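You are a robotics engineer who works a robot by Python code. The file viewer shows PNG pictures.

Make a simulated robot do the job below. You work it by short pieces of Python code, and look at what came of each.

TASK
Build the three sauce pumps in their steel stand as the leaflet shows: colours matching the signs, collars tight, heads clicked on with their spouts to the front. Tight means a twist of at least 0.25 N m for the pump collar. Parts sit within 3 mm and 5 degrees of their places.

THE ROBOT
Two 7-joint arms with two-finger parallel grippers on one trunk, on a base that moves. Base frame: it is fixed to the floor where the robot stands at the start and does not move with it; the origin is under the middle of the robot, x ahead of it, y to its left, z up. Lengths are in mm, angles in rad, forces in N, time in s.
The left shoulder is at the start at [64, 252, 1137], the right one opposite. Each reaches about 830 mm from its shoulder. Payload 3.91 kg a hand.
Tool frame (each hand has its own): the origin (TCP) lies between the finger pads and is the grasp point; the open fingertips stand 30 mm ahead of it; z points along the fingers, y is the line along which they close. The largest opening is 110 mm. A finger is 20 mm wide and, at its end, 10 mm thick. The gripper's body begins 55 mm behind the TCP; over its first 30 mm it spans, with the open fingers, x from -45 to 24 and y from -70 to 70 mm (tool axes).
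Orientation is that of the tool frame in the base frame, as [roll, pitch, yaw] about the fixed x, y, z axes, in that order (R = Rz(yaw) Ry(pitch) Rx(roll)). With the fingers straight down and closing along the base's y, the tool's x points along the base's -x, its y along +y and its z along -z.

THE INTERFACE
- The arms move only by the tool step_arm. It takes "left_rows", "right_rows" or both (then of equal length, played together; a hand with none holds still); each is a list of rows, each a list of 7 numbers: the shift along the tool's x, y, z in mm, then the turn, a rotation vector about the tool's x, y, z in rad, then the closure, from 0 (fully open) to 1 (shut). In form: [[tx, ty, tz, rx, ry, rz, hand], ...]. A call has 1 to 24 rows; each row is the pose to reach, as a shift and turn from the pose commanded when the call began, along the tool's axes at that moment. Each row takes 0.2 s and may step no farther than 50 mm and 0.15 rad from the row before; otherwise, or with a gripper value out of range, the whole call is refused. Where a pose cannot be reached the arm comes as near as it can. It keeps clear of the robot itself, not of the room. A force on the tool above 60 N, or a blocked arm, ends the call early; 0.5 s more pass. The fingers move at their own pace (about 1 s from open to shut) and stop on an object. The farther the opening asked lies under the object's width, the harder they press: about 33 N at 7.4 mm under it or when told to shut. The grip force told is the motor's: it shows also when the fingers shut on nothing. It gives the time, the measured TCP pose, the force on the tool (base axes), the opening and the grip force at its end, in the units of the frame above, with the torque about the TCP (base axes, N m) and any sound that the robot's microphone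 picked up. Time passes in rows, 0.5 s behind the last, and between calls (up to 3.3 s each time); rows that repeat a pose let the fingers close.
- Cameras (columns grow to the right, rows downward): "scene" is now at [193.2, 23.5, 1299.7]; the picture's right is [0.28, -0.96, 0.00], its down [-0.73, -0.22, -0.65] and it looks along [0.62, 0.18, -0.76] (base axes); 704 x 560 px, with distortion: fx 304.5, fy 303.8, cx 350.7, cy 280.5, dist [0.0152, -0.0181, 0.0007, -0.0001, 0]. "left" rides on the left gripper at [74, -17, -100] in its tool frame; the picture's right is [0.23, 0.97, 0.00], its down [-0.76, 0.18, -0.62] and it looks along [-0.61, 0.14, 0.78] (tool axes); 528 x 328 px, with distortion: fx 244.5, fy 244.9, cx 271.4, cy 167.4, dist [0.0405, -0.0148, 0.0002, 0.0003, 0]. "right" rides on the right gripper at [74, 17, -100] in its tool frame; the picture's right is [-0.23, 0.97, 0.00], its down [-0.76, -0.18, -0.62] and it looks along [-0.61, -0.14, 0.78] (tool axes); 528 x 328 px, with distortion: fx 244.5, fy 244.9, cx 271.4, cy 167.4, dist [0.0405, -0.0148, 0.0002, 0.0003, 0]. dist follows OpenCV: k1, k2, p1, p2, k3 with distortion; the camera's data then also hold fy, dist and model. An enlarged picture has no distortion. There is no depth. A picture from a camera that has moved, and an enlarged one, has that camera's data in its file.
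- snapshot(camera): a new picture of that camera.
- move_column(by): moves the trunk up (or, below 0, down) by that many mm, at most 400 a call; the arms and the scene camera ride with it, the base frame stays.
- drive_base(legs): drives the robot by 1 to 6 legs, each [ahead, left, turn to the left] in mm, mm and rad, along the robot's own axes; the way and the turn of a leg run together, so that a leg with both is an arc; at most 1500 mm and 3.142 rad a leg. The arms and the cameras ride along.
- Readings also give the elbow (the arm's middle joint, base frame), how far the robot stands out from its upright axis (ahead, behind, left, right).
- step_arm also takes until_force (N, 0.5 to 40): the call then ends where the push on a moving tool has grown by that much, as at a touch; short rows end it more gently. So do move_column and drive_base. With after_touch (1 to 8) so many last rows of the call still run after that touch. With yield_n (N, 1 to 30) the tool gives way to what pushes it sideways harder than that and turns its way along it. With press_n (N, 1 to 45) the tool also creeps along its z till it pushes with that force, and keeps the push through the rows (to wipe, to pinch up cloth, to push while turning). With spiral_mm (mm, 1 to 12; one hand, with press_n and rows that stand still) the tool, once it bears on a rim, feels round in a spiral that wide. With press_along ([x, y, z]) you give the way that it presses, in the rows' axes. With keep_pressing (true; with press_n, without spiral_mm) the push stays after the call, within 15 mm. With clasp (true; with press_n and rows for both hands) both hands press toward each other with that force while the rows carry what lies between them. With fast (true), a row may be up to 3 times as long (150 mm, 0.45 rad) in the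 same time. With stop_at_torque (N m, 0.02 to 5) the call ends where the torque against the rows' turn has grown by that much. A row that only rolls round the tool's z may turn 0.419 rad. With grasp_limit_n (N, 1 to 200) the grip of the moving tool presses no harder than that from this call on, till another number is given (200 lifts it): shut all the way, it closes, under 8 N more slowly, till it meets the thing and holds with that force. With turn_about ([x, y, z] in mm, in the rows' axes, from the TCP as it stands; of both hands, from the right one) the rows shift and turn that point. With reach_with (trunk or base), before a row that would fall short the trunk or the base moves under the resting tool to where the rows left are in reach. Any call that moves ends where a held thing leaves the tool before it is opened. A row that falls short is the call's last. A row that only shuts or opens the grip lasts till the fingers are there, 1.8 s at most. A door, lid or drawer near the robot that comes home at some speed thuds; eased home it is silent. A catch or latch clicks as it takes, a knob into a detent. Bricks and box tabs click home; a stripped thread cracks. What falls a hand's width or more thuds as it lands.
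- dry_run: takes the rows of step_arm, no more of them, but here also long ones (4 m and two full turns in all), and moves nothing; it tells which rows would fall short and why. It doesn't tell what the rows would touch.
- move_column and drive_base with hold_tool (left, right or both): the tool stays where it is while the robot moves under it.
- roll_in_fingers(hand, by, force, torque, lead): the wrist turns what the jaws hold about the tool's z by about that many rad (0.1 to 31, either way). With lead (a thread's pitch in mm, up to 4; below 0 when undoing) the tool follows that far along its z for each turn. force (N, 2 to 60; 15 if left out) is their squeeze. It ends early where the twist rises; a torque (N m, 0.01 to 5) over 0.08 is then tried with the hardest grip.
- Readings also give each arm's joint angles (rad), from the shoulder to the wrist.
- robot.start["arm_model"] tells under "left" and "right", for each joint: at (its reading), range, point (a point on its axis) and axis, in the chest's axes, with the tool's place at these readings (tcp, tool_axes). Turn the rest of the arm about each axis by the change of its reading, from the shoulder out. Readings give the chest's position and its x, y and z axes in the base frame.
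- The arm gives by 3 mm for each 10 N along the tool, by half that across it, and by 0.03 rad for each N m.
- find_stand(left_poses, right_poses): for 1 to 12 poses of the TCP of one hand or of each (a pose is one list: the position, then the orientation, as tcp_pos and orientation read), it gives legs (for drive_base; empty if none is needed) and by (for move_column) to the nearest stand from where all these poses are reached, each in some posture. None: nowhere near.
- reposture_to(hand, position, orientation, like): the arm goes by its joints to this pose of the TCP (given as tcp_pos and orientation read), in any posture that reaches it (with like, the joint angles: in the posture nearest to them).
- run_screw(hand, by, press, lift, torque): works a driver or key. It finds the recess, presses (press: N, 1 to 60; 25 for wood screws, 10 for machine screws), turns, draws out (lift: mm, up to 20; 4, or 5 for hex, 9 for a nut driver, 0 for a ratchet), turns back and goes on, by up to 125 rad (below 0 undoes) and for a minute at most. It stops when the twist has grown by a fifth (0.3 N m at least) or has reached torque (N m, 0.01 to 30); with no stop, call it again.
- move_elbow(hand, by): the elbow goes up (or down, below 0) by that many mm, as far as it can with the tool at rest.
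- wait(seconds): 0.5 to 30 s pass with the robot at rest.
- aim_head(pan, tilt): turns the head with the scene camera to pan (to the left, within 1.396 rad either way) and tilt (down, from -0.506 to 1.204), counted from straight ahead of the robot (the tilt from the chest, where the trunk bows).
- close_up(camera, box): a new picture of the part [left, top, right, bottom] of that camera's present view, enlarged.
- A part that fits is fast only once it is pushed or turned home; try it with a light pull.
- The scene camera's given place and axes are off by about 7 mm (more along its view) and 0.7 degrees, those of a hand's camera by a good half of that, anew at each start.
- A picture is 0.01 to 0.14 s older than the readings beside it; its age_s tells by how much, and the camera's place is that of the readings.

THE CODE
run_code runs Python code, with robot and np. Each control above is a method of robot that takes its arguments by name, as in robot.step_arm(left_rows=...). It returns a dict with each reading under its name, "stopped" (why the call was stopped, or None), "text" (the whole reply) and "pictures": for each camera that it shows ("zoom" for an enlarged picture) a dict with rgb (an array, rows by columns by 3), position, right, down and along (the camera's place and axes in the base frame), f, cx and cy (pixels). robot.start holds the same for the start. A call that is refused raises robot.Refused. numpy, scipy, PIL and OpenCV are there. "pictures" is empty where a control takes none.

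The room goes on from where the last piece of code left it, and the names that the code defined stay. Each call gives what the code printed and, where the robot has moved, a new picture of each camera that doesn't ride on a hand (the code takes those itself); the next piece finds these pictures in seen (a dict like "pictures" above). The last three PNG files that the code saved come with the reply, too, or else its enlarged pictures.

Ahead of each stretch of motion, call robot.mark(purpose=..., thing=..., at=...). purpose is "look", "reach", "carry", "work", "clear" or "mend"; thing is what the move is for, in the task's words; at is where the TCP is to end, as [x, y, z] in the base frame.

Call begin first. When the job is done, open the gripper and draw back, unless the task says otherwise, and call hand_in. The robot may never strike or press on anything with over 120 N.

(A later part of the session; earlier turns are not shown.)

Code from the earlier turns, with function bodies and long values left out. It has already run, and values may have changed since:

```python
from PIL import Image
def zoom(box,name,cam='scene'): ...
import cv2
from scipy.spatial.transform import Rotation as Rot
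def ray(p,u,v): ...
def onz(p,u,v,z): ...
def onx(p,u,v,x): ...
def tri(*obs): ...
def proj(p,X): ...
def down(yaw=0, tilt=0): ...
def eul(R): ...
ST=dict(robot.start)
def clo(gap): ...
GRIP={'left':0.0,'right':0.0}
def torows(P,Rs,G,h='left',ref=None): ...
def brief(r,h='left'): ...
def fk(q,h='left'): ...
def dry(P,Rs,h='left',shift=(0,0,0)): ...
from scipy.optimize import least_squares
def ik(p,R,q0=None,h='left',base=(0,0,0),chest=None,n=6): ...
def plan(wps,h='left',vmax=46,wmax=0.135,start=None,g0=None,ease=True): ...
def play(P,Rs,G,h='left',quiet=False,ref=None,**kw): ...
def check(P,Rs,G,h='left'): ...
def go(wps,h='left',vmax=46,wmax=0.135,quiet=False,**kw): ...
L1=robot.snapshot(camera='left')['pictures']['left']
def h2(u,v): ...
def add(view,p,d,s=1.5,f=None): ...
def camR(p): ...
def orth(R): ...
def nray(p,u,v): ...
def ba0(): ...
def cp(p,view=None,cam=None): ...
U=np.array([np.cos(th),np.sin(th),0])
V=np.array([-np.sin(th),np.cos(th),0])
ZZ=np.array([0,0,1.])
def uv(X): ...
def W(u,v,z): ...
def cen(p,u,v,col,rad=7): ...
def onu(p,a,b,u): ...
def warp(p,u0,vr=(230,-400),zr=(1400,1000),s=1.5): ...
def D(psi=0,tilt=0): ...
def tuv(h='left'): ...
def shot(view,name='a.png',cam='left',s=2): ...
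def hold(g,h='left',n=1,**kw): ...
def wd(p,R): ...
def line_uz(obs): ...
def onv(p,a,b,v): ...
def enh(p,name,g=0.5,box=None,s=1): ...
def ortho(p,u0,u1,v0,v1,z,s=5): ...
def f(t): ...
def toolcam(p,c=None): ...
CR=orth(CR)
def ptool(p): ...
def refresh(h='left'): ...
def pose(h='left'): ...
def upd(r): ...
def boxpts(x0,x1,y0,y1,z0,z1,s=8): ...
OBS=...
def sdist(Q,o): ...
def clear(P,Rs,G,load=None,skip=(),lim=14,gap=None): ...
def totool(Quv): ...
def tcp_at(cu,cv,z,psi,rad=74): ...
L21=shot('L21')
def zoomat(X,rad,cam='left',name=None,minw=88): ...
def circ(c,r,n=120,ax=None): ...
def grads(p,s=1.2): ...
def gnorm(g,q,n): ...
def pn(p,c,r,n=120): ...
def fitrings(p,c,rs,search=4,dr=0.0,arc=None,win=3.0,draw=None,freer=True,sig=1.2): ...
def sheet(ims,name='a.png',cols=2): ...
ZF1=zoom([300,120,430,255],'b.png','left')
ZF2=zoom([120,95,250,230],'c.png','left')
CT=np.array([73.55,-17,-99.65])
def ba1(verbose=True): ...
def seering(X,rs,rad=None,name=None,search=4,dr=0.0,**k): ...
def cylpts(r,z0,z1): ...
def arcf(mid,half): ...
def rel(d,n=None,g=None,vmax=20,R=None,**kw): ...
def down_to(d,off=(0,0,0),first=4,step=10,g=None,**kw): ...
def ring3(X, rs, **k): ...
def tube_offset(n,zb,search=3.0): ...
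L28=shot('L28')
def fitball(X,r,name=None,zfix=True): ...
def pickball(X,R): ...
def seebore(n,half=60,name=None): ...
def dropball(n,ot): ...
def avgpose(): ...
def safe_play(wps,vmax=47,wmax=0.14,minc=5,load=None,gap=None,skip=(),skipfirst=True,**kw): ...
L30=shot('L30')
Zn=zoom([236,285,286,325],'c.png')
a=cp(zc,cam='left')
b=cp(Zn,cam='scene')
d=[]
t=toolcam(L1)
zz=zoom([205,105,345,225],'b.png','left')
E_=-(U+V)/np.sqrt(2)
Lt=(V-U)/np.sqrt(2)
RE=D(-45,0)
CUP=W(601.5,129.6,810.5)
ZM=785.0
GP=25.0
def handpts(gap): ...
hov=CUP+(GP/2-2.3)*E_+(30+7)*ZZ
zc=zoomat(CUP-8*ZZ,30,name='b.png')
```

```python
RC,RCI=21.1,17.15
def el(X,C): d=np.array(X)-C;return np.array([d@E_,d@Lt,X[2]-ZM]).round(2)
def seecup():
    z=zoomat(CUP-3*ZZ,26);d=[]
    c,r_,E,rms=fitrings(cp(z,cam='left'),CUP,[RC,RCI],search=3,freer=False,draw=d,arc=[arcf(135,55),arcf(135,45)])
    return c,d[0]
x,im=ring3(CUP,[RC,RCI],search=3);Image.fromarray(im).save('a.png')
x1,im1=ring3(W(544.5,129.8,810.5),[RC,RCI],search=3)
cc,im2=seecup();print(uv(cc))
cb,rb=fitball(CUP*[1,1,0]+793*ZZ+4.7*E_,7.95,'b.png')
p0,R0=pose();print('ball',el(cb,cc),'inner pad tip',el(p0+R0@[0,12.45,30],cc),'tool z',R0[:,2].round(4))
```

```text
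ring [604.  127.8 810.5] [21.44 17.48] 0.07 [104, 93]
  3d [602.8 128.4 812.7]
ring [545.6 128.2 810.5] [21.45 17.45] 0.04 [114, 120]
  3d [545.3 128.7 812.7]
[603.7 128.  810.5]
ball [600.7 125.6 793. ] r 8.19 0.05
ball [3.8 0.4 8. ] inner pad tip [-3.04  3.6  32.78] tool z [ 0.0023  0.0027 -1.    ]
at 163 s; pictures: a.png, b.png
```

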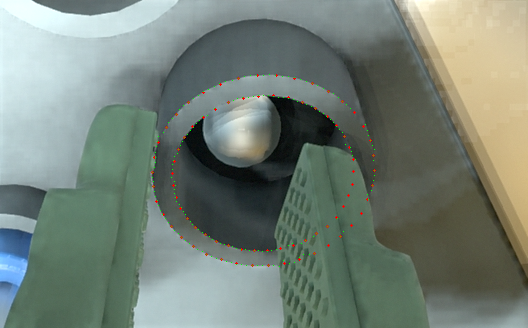

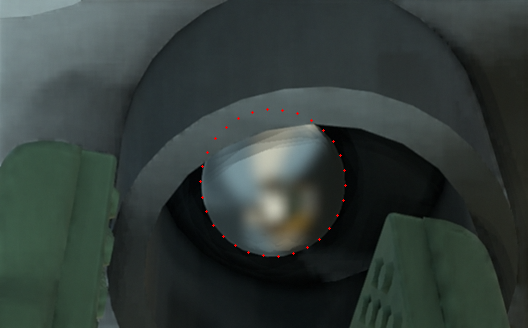

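```python
def ringobs(p,cam,X,rs,**k):
    d=[];c,r_,E,rms=fitrings(cp(p,cam=cam),X,rs,draw=d,**k);return E,c,r_,d[0]
zA=zoomat(CUP-3*ZZ,28);zB=zoomat(W(545,129.5,803),30);zS=zoomat(W(573,129.5,800),55,cam='scene')
MV=[];ims=[]
for view,p,cam,name,X in [('L31',zA,'left',1,W(603.5,128,811)),('L31',zB,'left',0,W(545.5,128.3,811)),('L30',L30,'left',1,W(603,130,811)),('S',zS,'scene',1,W(602.5,130.5,811)),('S',zS,'scene',0,W(545.5,130.5,811)),('S0',Zn,'scene',1,W(602.5,130.5,811)),('L28',L28,'left',0,W(545,131,811)),('L21',L21,'left',0,W(545,131,811))][:7]:
    E,c,r_,im=ringobs(p,cam,X,[21.3,17.3],search=3,dr=0.3,win=2.0 if 'dist' in p else 3.0);print(view,name,uv(c),r_.round(2),[len(e) for e in E]);MV.append((view,cp(p,cam=cam),name,E));ims.append(cv2.resize(im,(528,328)))
sheet(ims[:6])
def mvfit(MV,x0):
    views=sorted({m[0] for m in MV})
    def f(x):
        res=[];v=x[7:].reshape(-1,6)*[.6,.6,.6,.002,.002,.002]
        for view,p,n,E in MV:
            w=v[views.index(view)];R=camR(p)@Rot.from_rotvec(w[3:]).as_matrix();o=p['position']+w[:3]
            for k,e in enumerate(E):
                if len(e)<8: continue
                e=e[::4];d=nray(p,e[:,0],e[:,1])@R.T;Q=o+d*((x[4]-o[2])/d[:,2])[:,None];res.append((np.hypot(*(Q[:,:2]-x[2*n:2*n+2]).T)-x[5+k])/(0.4 if 'dist' in p else 0.2))
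        return np.r_[np.concatenate(res),x[7:]]
    o=least_squares(f,np.r_[x0,np.zeros(6*len(views))],loss='cauchy');return o.x
x=mvfit(MV,np.r_[W(545,129.5,0)[:2],W(602,129.5,0)[:2],812,21.1,17.2]);print(uv([*x[:2],x[4]]),uv([*x[2:4],x[4]]),x[5:7].round(2),x[7:].reshape(-1,6).round(1))
b=cp(zB,cam='left')
for z in (784,786,788,790):
    print(z,'inner foot of empty cup',*[uv(q) if len(q)==3 else q.round(2) for q in fitrings(b,W(545.5,128.5,z),[17.2],search=3,arc=[arcf(-60,60)],freer=False)[:2]], 'outer foot',uv(fitrings(cp(zA,cam='left'),W(603,128.5,z),[21.1],search=3,arc=[arcf(135,55)],freer=False)[0]))
```

```text
L31 1 [603.7 127.9 811. ] [21.35 17.38] [105, 98]
L31 0 [545.5 128.3 811. ] [21.38 17.37] [113, 120]
L30 1 [602.7 129.7 811. ] [21.12 16.87] [88, 120]
S 1 [603.1 130.6 811. ] [21.04 17.12] [69, 68]
S 0 [545.9 130.9 811. ] [21.02 17.11] [120, 120]
S0 1 [602.8 130.6 811. ] [21.02 17.1 ] [119, 119]
L28 0 [547.9 134.2 811. ] [18.46 18.38] [95, 96]
[545.2 129.9 812.7] [602.2 129.6 812.7] [20.93 17.02] [[-0.1 -0.7  0.2 -0.5  0.3  0.4]
 [-0.3 -0.2  1.5  0.  -0.1 -0.1]
 [-0.2  1.5 -1.6 -0.1  0.3 -0.2]
 [ 0.1  0.1 -0.1  0.1  0.3  0.1]
 [ 0.5  0.1 -0.1  0.1  0.2  0.1]]
784 inner foot of empty cup [545.8 127.8 784. ] [17.2] outer foot [603.7 128.1 784. ]
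786 inner foot of empty cup [545.4 128.5 786. ] [17.2] outer foot [603.  128.4 786. ]
788 inner foot of empty cup [545.1 129.2 788. ] [17.2] outer foot [602.3 128.6 788. ]
790 inner foot of empty cup [544.8 129.8 790. ] [17.2] outer foot [601.6 128.9 790. ]
at 163 s; pictures: a.png
```

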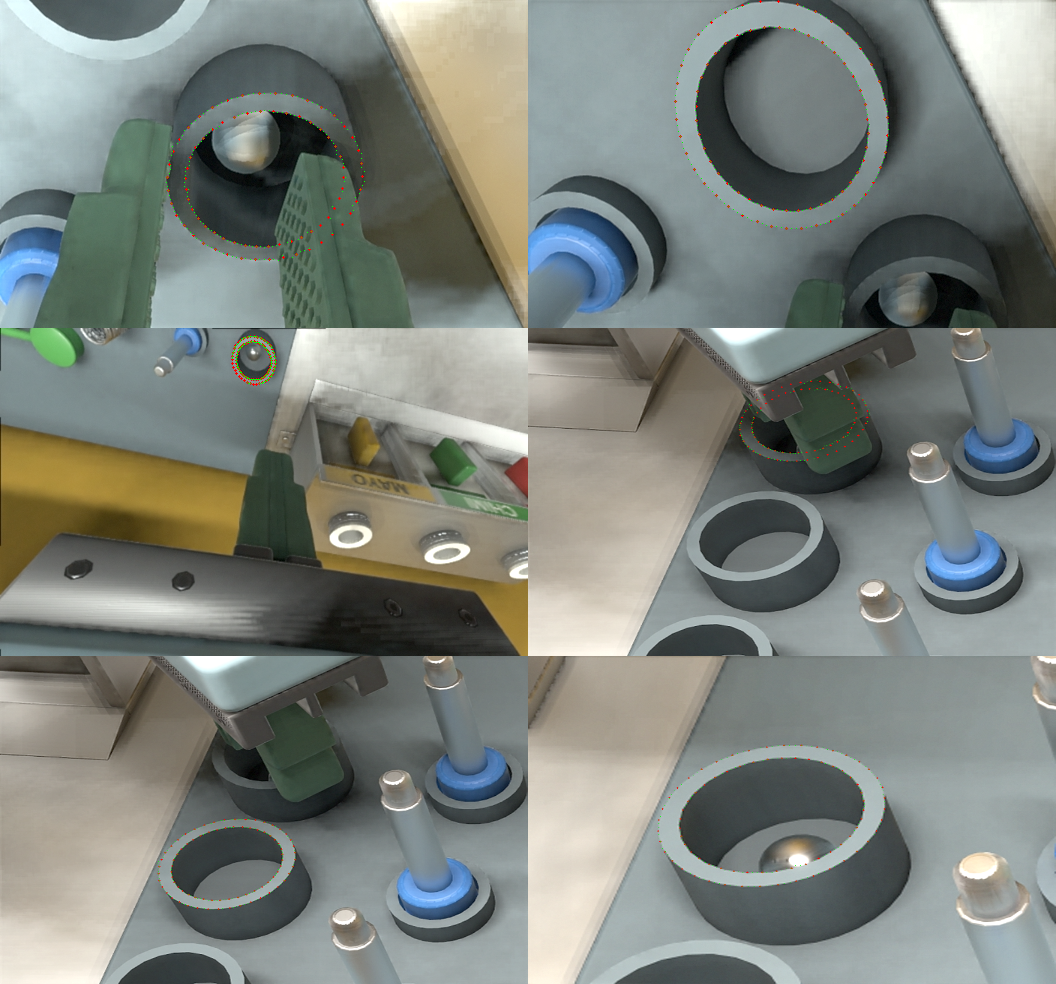

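```python
RC,RCI,HC=20.93,17.02,25.6;ZM=788.0;CUP=W(602.3,128.7,ZM+HC);GP=29.0
def state(ball=None,name='a.png'):
    """cup, ball and inner pad in the present view; heights from the cup's own rim"""
    global ZM,CUP
    z=zoomat(CUP-2*ZZ,27);p=cp(z,cam='left');d=[]
    c,r_,E,rms=fitrings(p,CUP,[RC,RCI],search=2.5,freer=False,draw=d,arc=[arcf(135,50),arcf(135,40)])
    z2=zoomat(CUP-57*U,27);p2=cp(z2,cam='left');c1,r1,E1,_=fitrings(p2,CUP-57*U,[RC,RCI],search=3,dr=0.2)
    o=p['position'];D0=[nray(p,e[:,0],e[:,1])@camR(p).T for e in E];D1=[nray(p2,e[:,0],e[:,1])@camR(p2).T for e in E1]
    dv=-57.0*U+0.25*V
    f=lambda x:np.concatenate([np.hypot(*((o+d_*((x[2]-o[2])/d_[:,2])[:,None])-x-s*dv)[:,:2].T)-r_ for s,DD in((0,D0),(1,D1)) for d_,r_ in zip(DD,(RC,RCI))])
    s=least_squares(f,c,loss='cauchy',f_scale=0.12);CUP=s.x;ZM=CUP[2]-HC
    p0,R0=pose();h=ST['left_finger_gap']/2;tip=p0+R0@[0,h,30]
    print('cup',uv(CUP),round(np.median(abs(s.fun)),2),'pad tip (along,lat,z)',el(tip,CUP),'gap',2*h)
    im=(255*(z['rgb']/np.percentile(z['rgb'],99.5)).clip(0,1)**0.7).astype(np.uint8).copy()
    for r_ in (RC,RCI):
        for a,b in proj(p,circ(CUP,r_,40)): cv2.circle(im,(int(round(a)),int(round(b))),1,(255,0,0),-1)
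    Image.fromarray(im).resize((1056,656),Image.LANCZOS).save(name)
    return el(tip,CUP)
t0=state();cb,rb=fitball(CUP*[1,1,0]+(ZM+8)*ZZ+4.2*E_,7.95);print(el(cb,CUP))
def padmove(pts,cur,g=None,**kw):
    """pts: wanted (along,lat,z) of the inner pad's tip, one per row"""
    p0,R0=pose();h=ST['left_finger_gap']/2;h2_=h if g is None else g/2
    P=np.array([p0+(q[0]-cur[0]+h2_-h)*E_+(q[1]-cur[1])*Lt+(q[2]-cur[2])*ZZ for q in pts])
    return play(P,np.array([R0]*len(P)),np.full(len(P),GRIP['left'] if g is None else clo(g)),**kw)
r=padmove([(-2.0,0,28.5),(-2.0,0,28),(-2.0,0,24),(-2.0,0,19)],t0,g=GP,until_force=3)
t0=state()
```

```text
cup [602.2 128.8 813.7] 0.04 pad tip (along,lat,z) [-3.56  1.99 29.65] gap 24.9
ball [599.3 126.3 796.1] r 7.97 0.04
[3.71 0.3  8.  ]
t 163.9 stop None pos [563.3, 218.7, 837.0] ori [3.139, 0.0, 2.53] F [0.2, -0.5, -0.1] T [0.02, 0.02, -0.03] gap 29.0 gf 0.1
   q [1.593, 0.895, -1.372, 1.848, 1.276, -1.51, 0.325] elbow [358.3, 447.7, 1055.8]
   >> left joints allow a turn about the tool's z of: [3.316, -2.967]
cup [602.3 129.3 812.9] 0.05 pad tip (along,lat,z) [-1.43 -0.38 19.17] gap 29.0
at 164 s; pictures: scene, a.png
```

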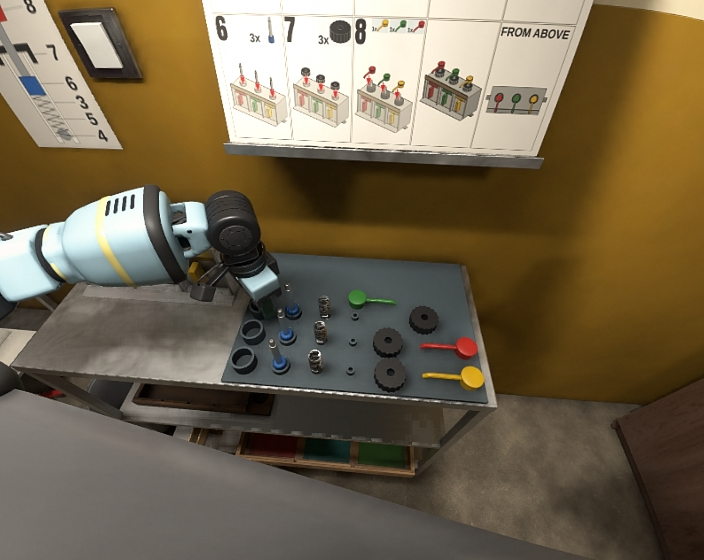

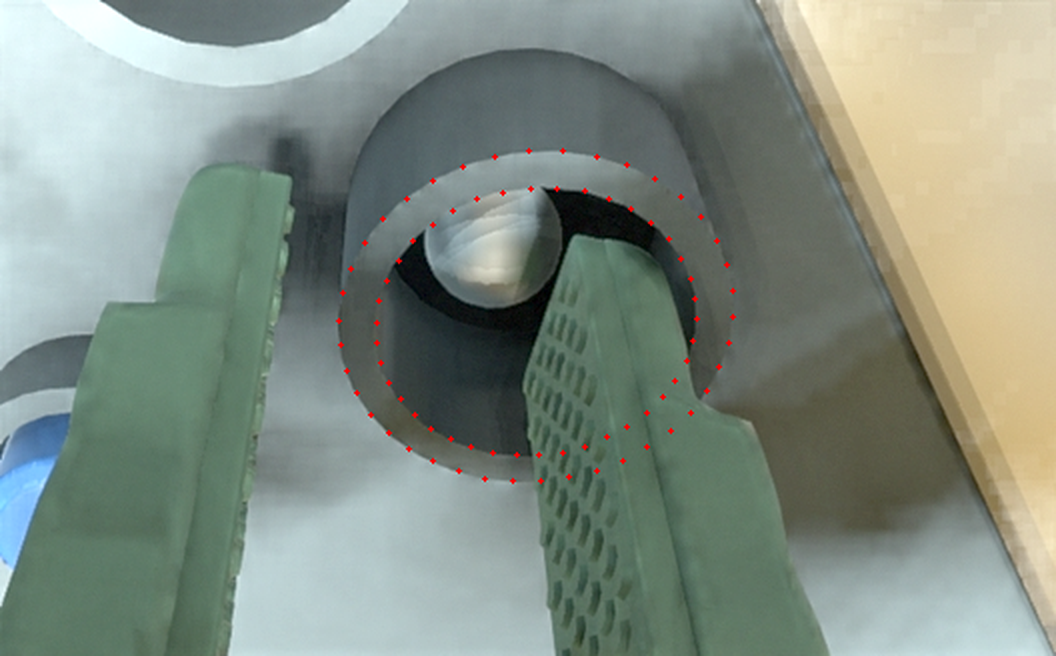

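```python
r=padmove([(-2.5,0,16),(-2.5,0,13.8),(-1.2,0,13.4),(0.2,0,13.2),(1.3,0,13.0),(2.2,0,13.0),(2.2,0,13.0),(0.2,0,13.0),(-0.8,0,12.0)],t0,until_force=3)
t0=state();cb,rb=fitball(CUP*[1,1,0]+(ZM+8)*ZZ+7.5*E_,7.95,'b.png');print(el(cb,CUP))
```

```text
t 166.0 stop None pos [563.6, 220.2, 829.7] ori [3.139, 0.001, 2.53] F [0.0, -0.1, 0.9] T [0.01, -0.01, -0.01] gap 29.0 gf 0.0
   q [1.581, 0.894, -1.375, 1.841, 1.264, -1.496, 0.323] elbow [357.3, 448.4, 1052.2]
   >> left joints allow a turn about the tool's z of: [3.316, -2.793]
cup [601.6 129.4 813.4] 0.04 pad tip (along,lat,z) [-1.28 -0.1  12.02] gap 29.0
ball [596.1 124.  795.8] r 7.93 0.07
[7.76 0.14 8.  ]
at 166 s; pictures: scene, a.png, b.png
```

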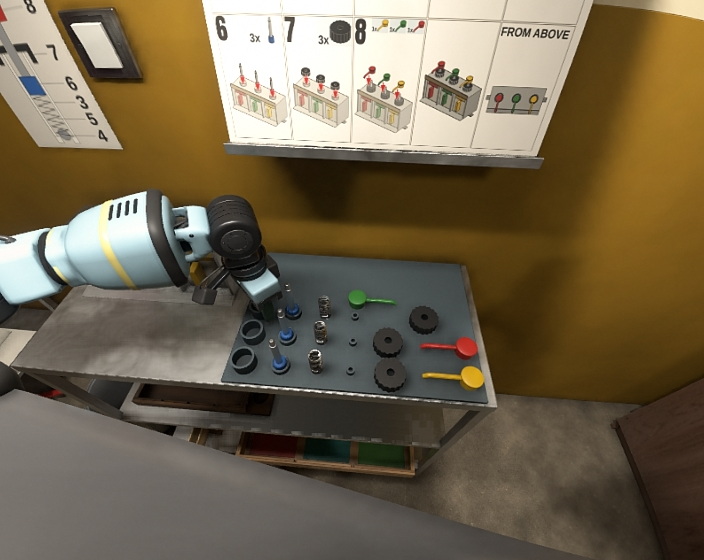

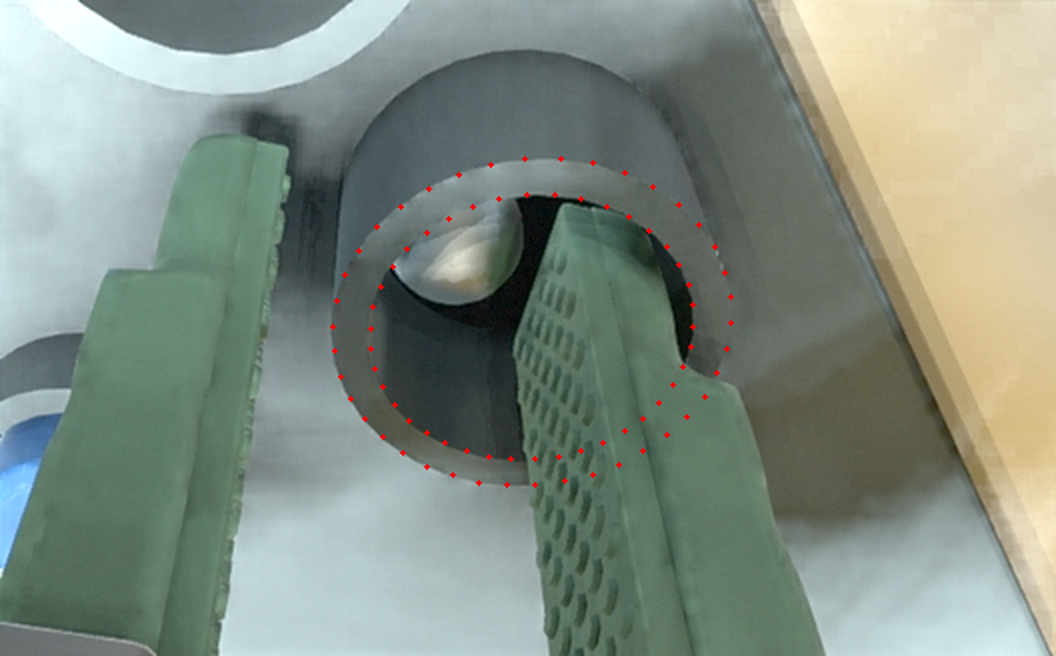

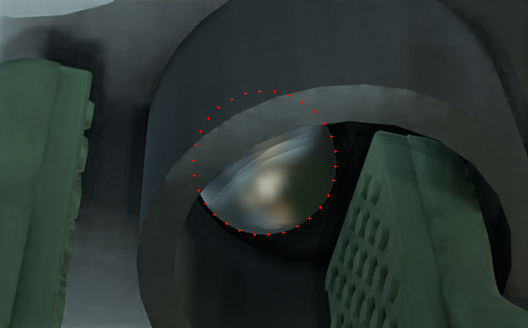

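```python
r=padmove([(-1.0,0,z) for z in (8,5,3,1.5,0.5,-0.5,-1.5,-2.5)],t0,until_force=2.5)
t0=state()
g=GRIP['left']
r=upd(robot.step_arm(left_rows=[[0,-1.0,-0.2,0,0,0,g],[0,-2.0,-0.2,0,0,0,g]]+[[0,-2.3,-0.2,0,0,0,g]]*3,press_n=6,press_along=[0,-1,0],keep_pressing=True));brief(r);print(r.get('left_mean force'))
t0=state();cb,rb=fitball(CUP*[1,1,0]+(ZM+8)*ZZ+9*E_,7.95,'b.png');print(el(cb,CUP))
```

```text
t 168.0 stop stopped in row 7 (left hand): the force on the tool changed by as much as was asked; the commanded pose now lies on the row's line, as far along as the tool got pos [562.2, 220.3, 817.4] ori [3.139, 0.0, 2.53] F [0.1, 0.2, 0.7] T [0.03, 0.01, 0.0] gap 29.0 gf 0.0
   q [1.562, 0.887, -1.382, 1.827, 1.246, -1.477, 0.318] elbow [359.5, 446.8, 1046.5]
   >> left joints allow a turn about the tool's z of: [3.316, -2.793] | stopped in row 7 (left hand): the force on the tool changed by as much as was asked; the commanded pose now lies on the row's line, as far along as the tool got
cup [602.3 129.3 813.1] 0.05 pad tip (along,lat,z) [-1.35  0.02  0.39] gap 29.0
t 169.2 stop None pos [560.8, 216.4, 817.4] ori [3.131, 0.0, 2.533] F [3.3, 5.2, 0.0] T [0.06, -0.08, -0.02] gap 30.0 gf 2.9
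   q [1.559, 0.881, -1.382, 1.843, 1.234, -1.484, 0.34] elbow [359.0, 447.1, 1048.7]
   >> left joints allow a turn about the tool's z of: [3.316, -2.967]
[4.44, 4.92, 0.13]
cup [601.4 129.5 812.4] 0.05 pad tip (along,lat,z) [ 2.57 -0.03  0.66] gap 30.0
ball [593.6 122.5 794.8] r 8.31 0.15
[10.41  0.54  8.  ]
at 169 s; pictures: scene, a.png, b.png
```

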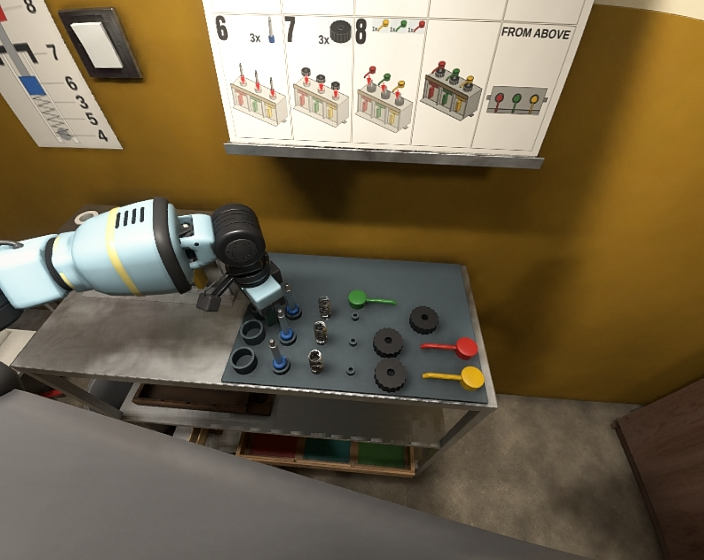

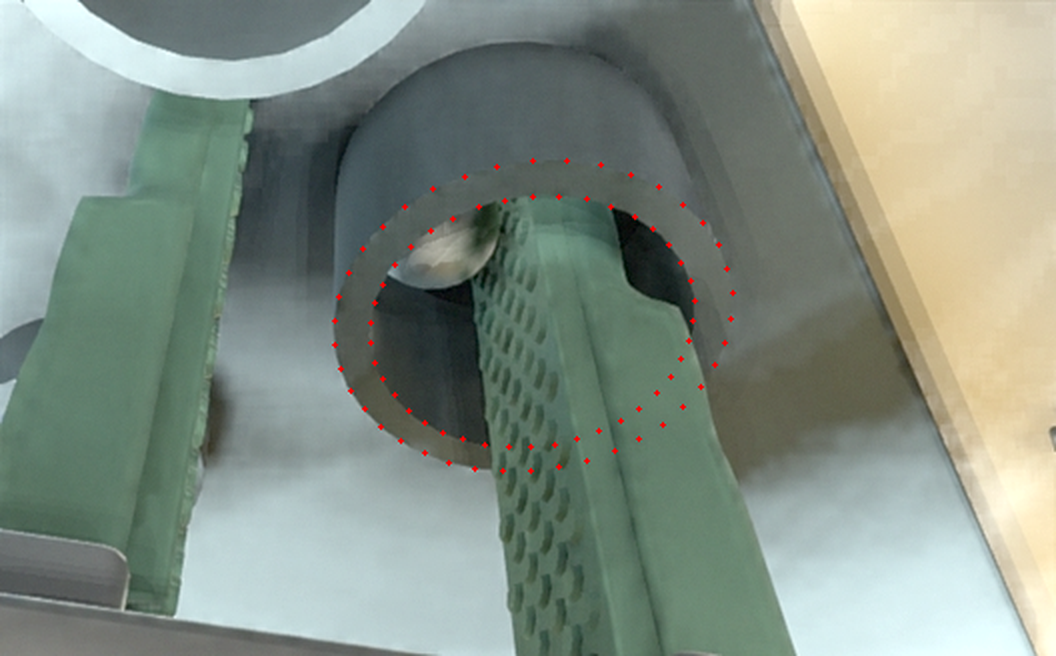

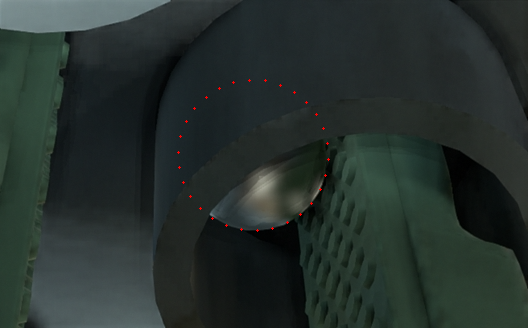

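```python
def ballpos(zg,along=9.5,name='b.png'):
    """ball centre, taking its distance along the push as known; height free"""
    X=CUP*[1,1,0]+(ZM+zg)*ZZ+along*E_;z=zoomat(X,16);p=cp(z,cam='left');g_=grads(p);o=p['position'];r=7.95
    def sil(c):
        d=c-o;L=np.linalg.norm(d);d=d/L;e1=np.cross(d,V);e1/=np.linalg.norm(e1);e2=np.cross(d,e1)
        q=proj(p,circ(c-d*r*r/L,r*np.sqrt(1-(r/L)**2),90,(e1,e2)));t=np.roll(q,-1,0)-np.roll(q,1,0);n=np.c_[t[:,1],-t[:,0]];return q,n/np.linalg.norm(n,axis=1)[:,None]
    c=max((X+i*E_+j*ZZ for i in np.arange(-2.5,2.6,.25) for j in np.arange(-9,9,.25)),key=lambda k:np.sqrt(gnorm(g_,*sil(k))).sum())
    im=(255*(z['rgb']/np.percentile(z['rgb'],99.5)).clip(0,1)**0.7).astype(np.uint8).copy()
    for aa,bb in sil(c)[0][::3]: cv2.circle(im,(int(round(aa)),int(round(bb))),1,(255,0,0),-1)
    Image.fromarray(im).save(name);print('ball (if centred sideways)',el(c,CUP));return el(c,CUP)
b0=ballpos(8)
r=upd(robot.step_arm(left_rows=[[0,0,-z,0,0,0,g] for z in np.linspace(1.5,12,8)],press_n=6,press_along=[0,-1,0],keep_pressing=True));brief(r)
t0=state();b1=ballpos(15)
```

```text
ball (if centred sideways) [10.   -0.    7.75]
t 171.1 stop None pos [560.3, 215.5, 830.2] ori [3.131, -0.002, 2.533] F [3.2, 4.5, -0.3] T [0.12, -0.08, -0.02] gap 29.9 gf 3.0
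   q [1.576, 0.887, -1.37, 1.859, 1.25, -1.506, 0.344] elbow [359.3, 447.6, 1047.1]
   >> left joints allow a turn about the tool's z of: [3.316, -2.967]
cup [602.2 128.  813.7] 0.05 pad tip (along,lat,z) [ 2.64 -0.16 12.36] gap 29.9
ball (if centred sideways) [10.  -0.  13.5]
at 171 s; pictures: scene, a.png, b.png
```

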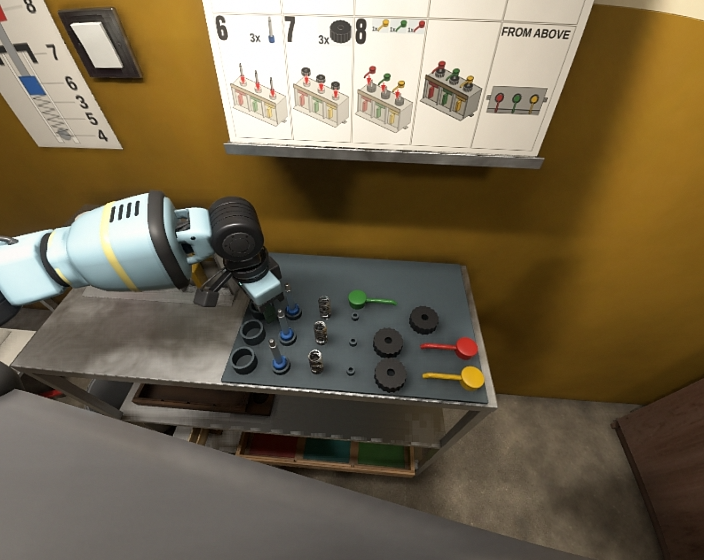

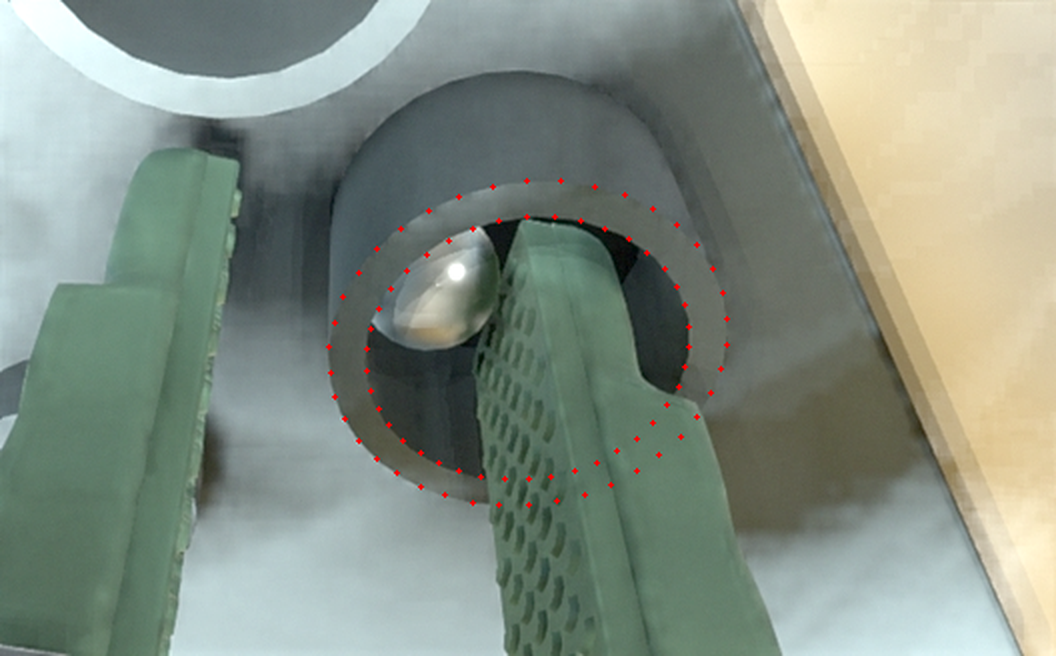

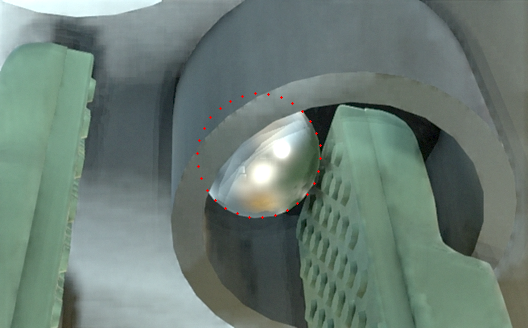

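```python
RCB,REF=10.0,7.4
def Rz(a): return Rot.from_euler('z',a).as_matrix()
def rollpose(phi,zc,xp,s,gam,h=15.0):
    # gam>0: the shank leans toward the tool's +x
    R=Rz(phi)@RE@Rot.from_euler('y',-gam).as_matrix();e=Rz(phi)@E_
    cpnt=CUP*[1,1,0]+(ZM+zc)*ZZ+(RCB-REF)*e
    return cpnt-R@np.array([xp,h,30-s]),R
FI=np.vstack([boxpts(-10,10,15,25,0,30,1.5),boxpts(-10,10,15,29.5,-30,0,1.5)]);FO=FI*[1,-1,1]
def margin(p,R):
    a=p+FI@R.T-CUP;b=p+FO@R.T-CUP;ra=np.hypot(a[:,0],a[:,1]);rb=np.hypot(b[:,0],b[:,1])
    wall=lambda r,z:np.hypot(np.maximum(np.maximum(RCI-r,r-RC),0),np.maximum(z,0)).min()
    return min(wall(ra,a[:,2]),wall(rb,b[:,2]),a[:,2].min()+HC)
def gmax(phi,zc,xp,s,m=1.6,top=40):
    best=None
    for gd in np.arange(0,top+1,1.0):
        if margin(*rollpose(phi,zc,xp,s,np.radians(gd)))>=m: best=gd
        elif best is not None: break
    return np.radians(best or 0)
def rollpath(st,xp1,gfun,dx=0.6,ds=0.0):
    phi,zc,xp,s,gam=st;out=[];n=max(1,int(np.ceil(abs(xp1-xp)/dx)));d=(xp1-xp)/n;dS=ds/n
    for i in range(n):
        gt=gfun(phi,zc,xp,s)
        while abs(gt-gam)>0.12: gam+=0.12*np.sign(gt-gam);out.append((phi,zc,xp,s,gam))
        gm=(gam+gt)/2;gam=gt;R=rollpose(phi,zc,xp,s,gm)[1];w=-(R@np.array([d,0,-dS]));t=np.cross(ZZ,Rz(phi)@E_)
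        phi+=(w@t)/(RCB+REF);zc+=w[2];xp+=d;s+=dS;out.append((phi,zc,xp,s,gam))
    return out
def untilt(st,to=0.0):
    n=int(np.ceil(abs(st[4]-to)/0.13));return [(*st[:4],gm) for gm in np.linspace(st[4],to,n+1)[1:]]
st0=(0.0,13.5,0.2,1.15,0.0)
p,R=rollpose(*st0);print('model vs now',uv(p),tuv(),'lean check',(-rollpose(0,13,0,1,0.5)[1][:,2])@Lt)
A=rollpath(st0,-3.0,lambda *a:0.0,dx=0.8);Bp=rollpath(A[-1],7.5,gmax,dx=0.7);Cp=untilt(Bp[-1],np.radians(12));PATH=A+Bp+Cp
for q in PATH: print(np.degrees(q[0]).round(),np.round(q[1:4],1),np.degrees(q[4]).round(),round(margin(*rollpose(*q)),1))
PR=[rollpose(*q) for q in PATH];print(clear(np.array([a for a,b in PR]),np.array([b for a,b in PR]),np.full(len(PR),g),gap=30,skip=('hold2','mat')))
```

```text
model vs now [589.9 115.4 830.5] [589.7 115.3 830.3] lean check 0.4794255386042029
-3.0 [13.5 -0.6  1.2] 0.0 4.1
-5.0 [13.5 -1.4  1.2] 0.0 3.4
-8.0 [13.5 -2.2  1.2] 0.0 2.8
-11.0 [13.5 -3.   1.2] 0.0 2.1
-8.0 [13.5 -2.3  1.2] 2.0 2.3
-6.0 [13.6 -1.7  1.2] 5.0 2.3
-4.0 [13.6 -1.   1.2] 8.0 2.2
-2.0 [13.7 -0.4  1.2] 11.0 2.2
0.0 [13.9  0.3  1.2] 13.0 2.4
2.0 [14.   0.9  1.2] 15.0 2.5
4.0 [14.2  1.6  1.2] 18.0 2.4
6.0 [14.4  2.2  1.2] 21.0 2.3
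8.0 [14.7  2.9  1.2] 24.0 2.3
10.0 [15.   3.6  1.2] 26.0 2.3
12.0 [15.3  4.2  1.2] 29.0 2.1
14.0 [15.6  4.9  1.2] 32.0 1.9
16.0 [16.   5.5  1.2] 34.0 1.6
18.0 [16.3  6.2  1.2] 37.0 1.5
19.0 [16.7  6.8  1.2] 40.0 1.9
21.0 [17.2  7.5  1.2] 40.0 2.2
21.0 [17.2  7.5  1.2] 33.0 0.1
21.0 [17.2  7.5  1.2] 26.0 0.0
21.0 [17.2  7.5  1.2] 19.0 0.0
21.0 [17.2  7.5  1.2] 12.0 0.0
({('finger', 'hold1'): (0.7, 3), ('body', 'pis1'): (2.2, 22), ('body', 'pis2'): (3.3, 0), ('finger', 'pisb2'): (1.9, 23), ('finger', 'pis2'): (11.2, 23)}, 'wrist dist', 332, 429)
at 171 s; pictures: none, as the robot has not moved
```

```python
import inspect
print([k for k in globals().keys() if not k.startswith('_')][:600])
try:
    state()
except Exception as e:
    print('err',e)
print(tuv())
p=robot.snapshot(camera='left')
from PIL import Image
Image.fromarray(p['pictures']['left']['rgb']).resize((1056,656)).save('l.png')
p2=robot.snapshot(camera='scene')
Image.fromarray(p2['pictures']['scene']['rgb']).resize((1408,1120)).save('s.png')
print(p['text'])
```

```text
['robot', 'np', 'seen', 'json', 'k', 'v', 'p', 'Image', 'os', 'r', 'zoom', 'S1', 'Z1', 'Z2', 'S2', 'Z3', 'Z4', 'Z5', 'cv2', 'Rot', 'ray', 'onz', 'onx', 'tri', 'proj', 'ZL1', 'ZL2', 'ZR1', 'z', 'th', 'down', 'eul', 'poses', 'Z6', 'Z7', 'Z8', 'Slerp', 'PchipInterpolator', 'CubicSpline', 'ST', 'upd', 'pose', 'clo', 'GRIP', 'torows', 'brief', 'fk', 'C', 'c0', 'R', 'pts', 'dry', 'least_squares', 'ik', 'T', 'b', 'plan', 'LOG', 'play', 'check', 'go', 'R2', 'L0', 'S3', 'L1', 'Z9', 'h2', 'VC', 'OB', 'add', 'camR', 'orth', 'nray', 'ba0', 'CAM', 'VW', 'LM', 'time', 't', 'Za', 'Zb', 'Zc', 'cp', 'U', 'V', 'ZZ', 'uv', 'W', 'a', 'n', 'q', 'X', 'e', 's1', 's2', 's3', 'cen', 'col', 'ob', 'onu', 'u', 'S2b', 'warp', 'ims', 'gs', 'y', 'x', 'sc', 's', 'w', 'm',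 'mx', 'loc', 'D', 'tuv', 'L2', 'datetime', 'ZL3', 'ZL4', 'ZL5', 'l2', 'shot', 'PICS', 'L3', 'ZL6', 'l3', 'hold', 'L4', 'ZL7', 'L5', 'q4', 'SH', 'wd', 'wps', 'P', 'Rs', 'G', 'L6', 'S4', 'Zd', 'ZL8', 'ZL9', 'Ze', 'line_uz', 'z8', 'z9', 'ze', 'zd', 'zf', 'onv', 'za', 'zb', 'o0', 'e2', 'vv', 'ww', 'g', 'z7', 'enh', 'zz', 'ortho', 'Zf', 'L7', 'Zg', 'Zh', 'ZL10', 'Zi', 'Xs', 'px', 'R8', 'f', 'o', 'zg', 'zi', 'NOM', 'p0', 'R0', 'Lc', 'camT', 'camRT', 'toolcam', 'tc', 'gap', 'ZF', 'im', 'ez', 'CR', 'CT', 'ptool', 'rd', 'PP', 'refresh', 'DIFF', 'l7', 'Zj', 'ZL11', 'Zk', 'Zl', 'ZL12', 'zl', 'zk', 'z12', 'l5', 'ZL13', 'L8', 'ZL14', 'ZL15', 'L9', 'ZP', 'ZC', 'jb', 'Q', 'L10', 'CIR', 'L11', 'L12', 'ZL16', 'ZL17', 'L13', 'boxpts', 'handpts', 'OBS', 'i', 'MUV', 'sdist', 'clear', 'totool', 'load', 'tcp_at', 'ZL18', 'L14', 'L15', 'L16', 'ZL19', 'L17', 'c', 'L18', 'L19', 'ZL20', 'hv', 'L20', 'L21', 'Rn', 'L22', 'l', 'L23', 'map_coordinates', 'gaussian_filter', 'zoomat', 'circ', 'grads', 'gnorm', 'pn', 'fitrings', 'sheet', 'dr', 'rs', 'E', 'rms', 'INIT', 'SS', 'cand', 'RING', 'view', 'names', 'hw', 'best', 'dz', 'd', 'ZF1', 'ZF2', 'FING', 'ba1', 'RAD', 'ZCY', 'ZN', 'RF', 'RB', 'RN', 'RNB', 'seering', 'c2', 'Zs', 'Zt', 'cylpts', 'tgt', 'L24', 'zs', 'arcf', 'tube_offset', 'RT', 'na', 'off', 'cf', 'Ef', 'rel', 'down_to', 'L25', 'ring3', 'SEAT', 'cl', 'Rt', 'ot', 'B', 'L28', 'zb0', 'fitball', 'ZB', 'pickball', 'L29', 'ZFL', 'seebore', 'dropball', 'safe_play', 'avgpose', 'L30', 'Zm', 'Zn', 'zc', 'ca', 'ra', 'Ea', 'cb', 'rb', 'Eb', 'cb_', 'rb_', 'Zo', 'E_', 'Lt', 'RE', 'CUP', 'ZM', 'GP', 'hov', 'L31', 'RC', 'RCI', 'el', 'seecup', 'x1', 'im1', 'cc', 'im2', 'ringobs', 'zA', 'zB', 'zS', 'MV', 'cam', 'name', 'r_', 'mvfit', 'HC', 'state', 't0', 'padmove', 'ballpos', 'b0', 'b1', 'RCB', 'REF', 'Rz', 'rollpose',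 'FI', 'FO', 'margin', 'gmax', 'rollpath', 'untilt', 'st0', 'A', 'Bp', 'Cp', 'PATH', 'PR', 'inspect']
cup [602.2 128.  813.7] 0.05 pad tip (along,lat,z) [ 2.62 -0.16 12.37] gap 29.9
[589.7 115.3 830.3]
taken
at 171 s; pictures: a.png, l.png, s.png
```

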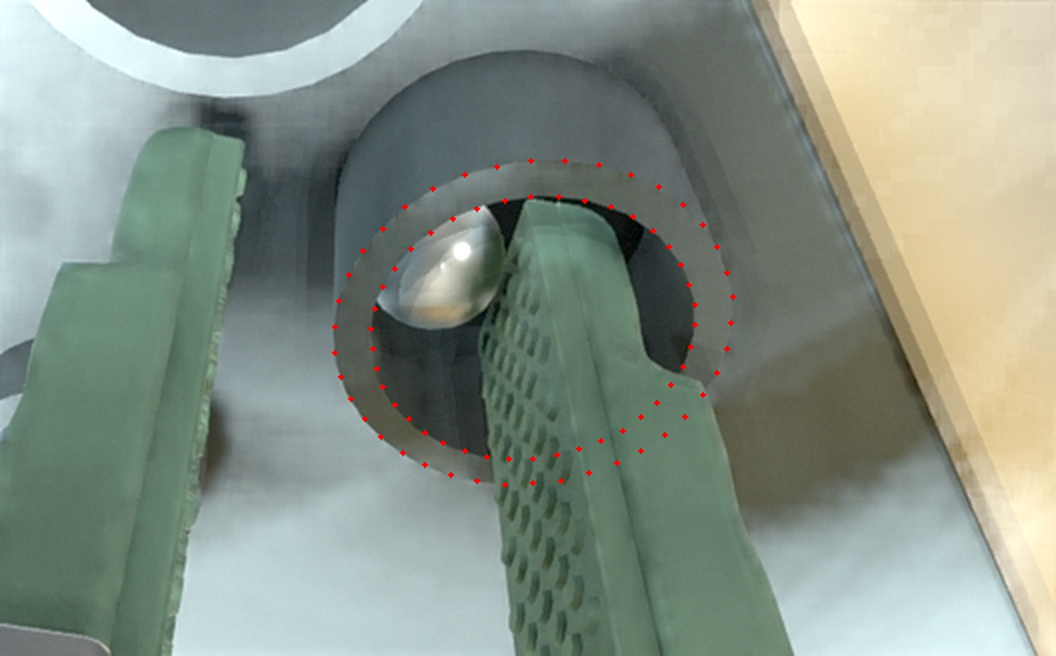

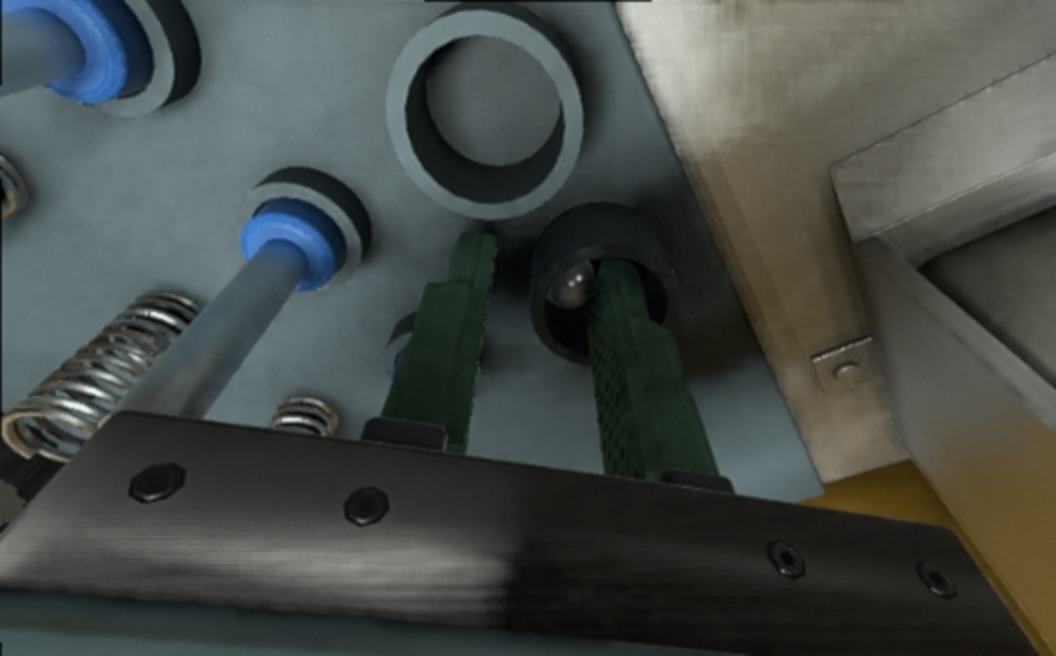

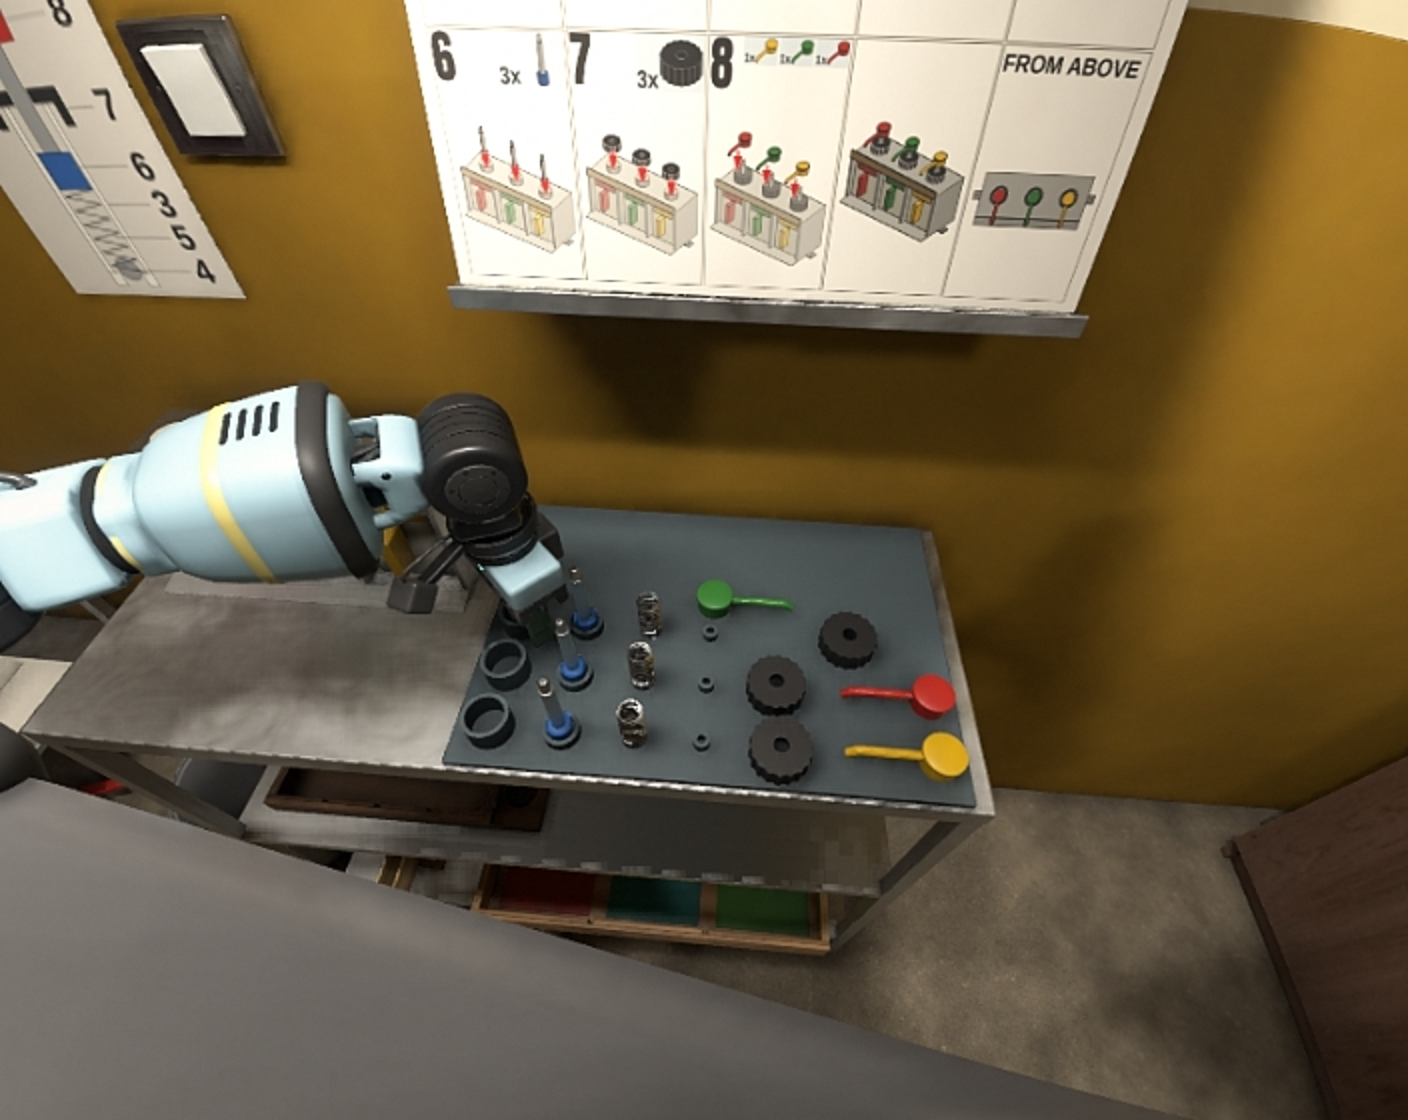

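```python
print(RCB,REF,RCI,RC,HC,ZM,CUP,uv(CUP) if len(CUP)==3 else None)
print(FI.shape,FI.min(0),FI.max(0),FO.shape,FO.min(0),FO.max(0))
print({k:v for k,v in OBS.items()})
```

```text
10.0 7.4 17.02 20.93 25.6 788.100266216024 [571.05314592 230.14833227 813.70026622] [602.2 128.  813.7]
(4998, 3) [-10.  15. -30.] [10.  29.5 30. ] (4998, 3) [-10.  -29.5 -30. ] [ 10. -15.  30.]
{'ledge': ('b', 658, 790, -302, 133, 1088, 1420), 'wall': ('b', 783, 900, -900, 1000, 0, 2000), 'stand': ('b', 638, 759, 201, 528, 780, 914), 'sign': ('b', 634, 638, 199, 530, 906, 929), 'mat': ('b', 450, 770, -310, 163, 770, 785), 'table': ('b', 444, 780, -312, 548, 760, 777.5), 'switch': ('b', 768, 790, 268, 375, 1145, 1240), 'neck0': ('c', 699, 256.7, 21.5, 900, 930), 'neck1': ('c', 699.5, 365, 21.5, 900, 930), 'neck2': ('c', 699.5, 472.4, 21.5, 900, 930), 'pis0': ('c', 487.4, 64.8, 5.8, 780, 882), 'pisb0': ('c', 487.4, 64.8, 16.5, 780, 806), 'spr0': ('c', 487.4, 0, 11.5, 780, 842), 'pis1': ('c', 544, 64.8, 5.8, 780, 882), 'pisb1': ('c', 544, 64.8, 16.5, 780, 806), 'spr1': ('c', 544, 0, 11.5, 780, 842), 'pis2': ('c', 600.7, 64.8, 5.8, 780, 882), 'pisb2': ('c', 600.7, 64.8, 16.5, 780, 806), 'spr2': ('c', 600.7, 0, 11.5, 780, 842), 'col0': ('c', 480.5, -130, 28, 780, 814), 'col1': ('c', 541, -126, 28, 780, 814), 'col2': ('c', 597, -197, 28, 780, 814), 'hG': ('c', 636, -63.5, 17.5, 780, 810), 'hR': ('c', 539.5, -268, 18, 780, 813), 'hY': ('c', 483.5, -267.5, 18, 780, 813), 'handles': ('b', 626, 640, 245, 485, 820, 880), 'hold0': ('c', 487.3, 129.8, 21, 780, 808), 'hold1': ('c', 543.9, 129.5, 21, 780, 808), 'hold2': ('c', 601.5, 129.6, 21.2, 780, 810.5)}
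at 171 s; pictures: none, as the robot has not moved
```

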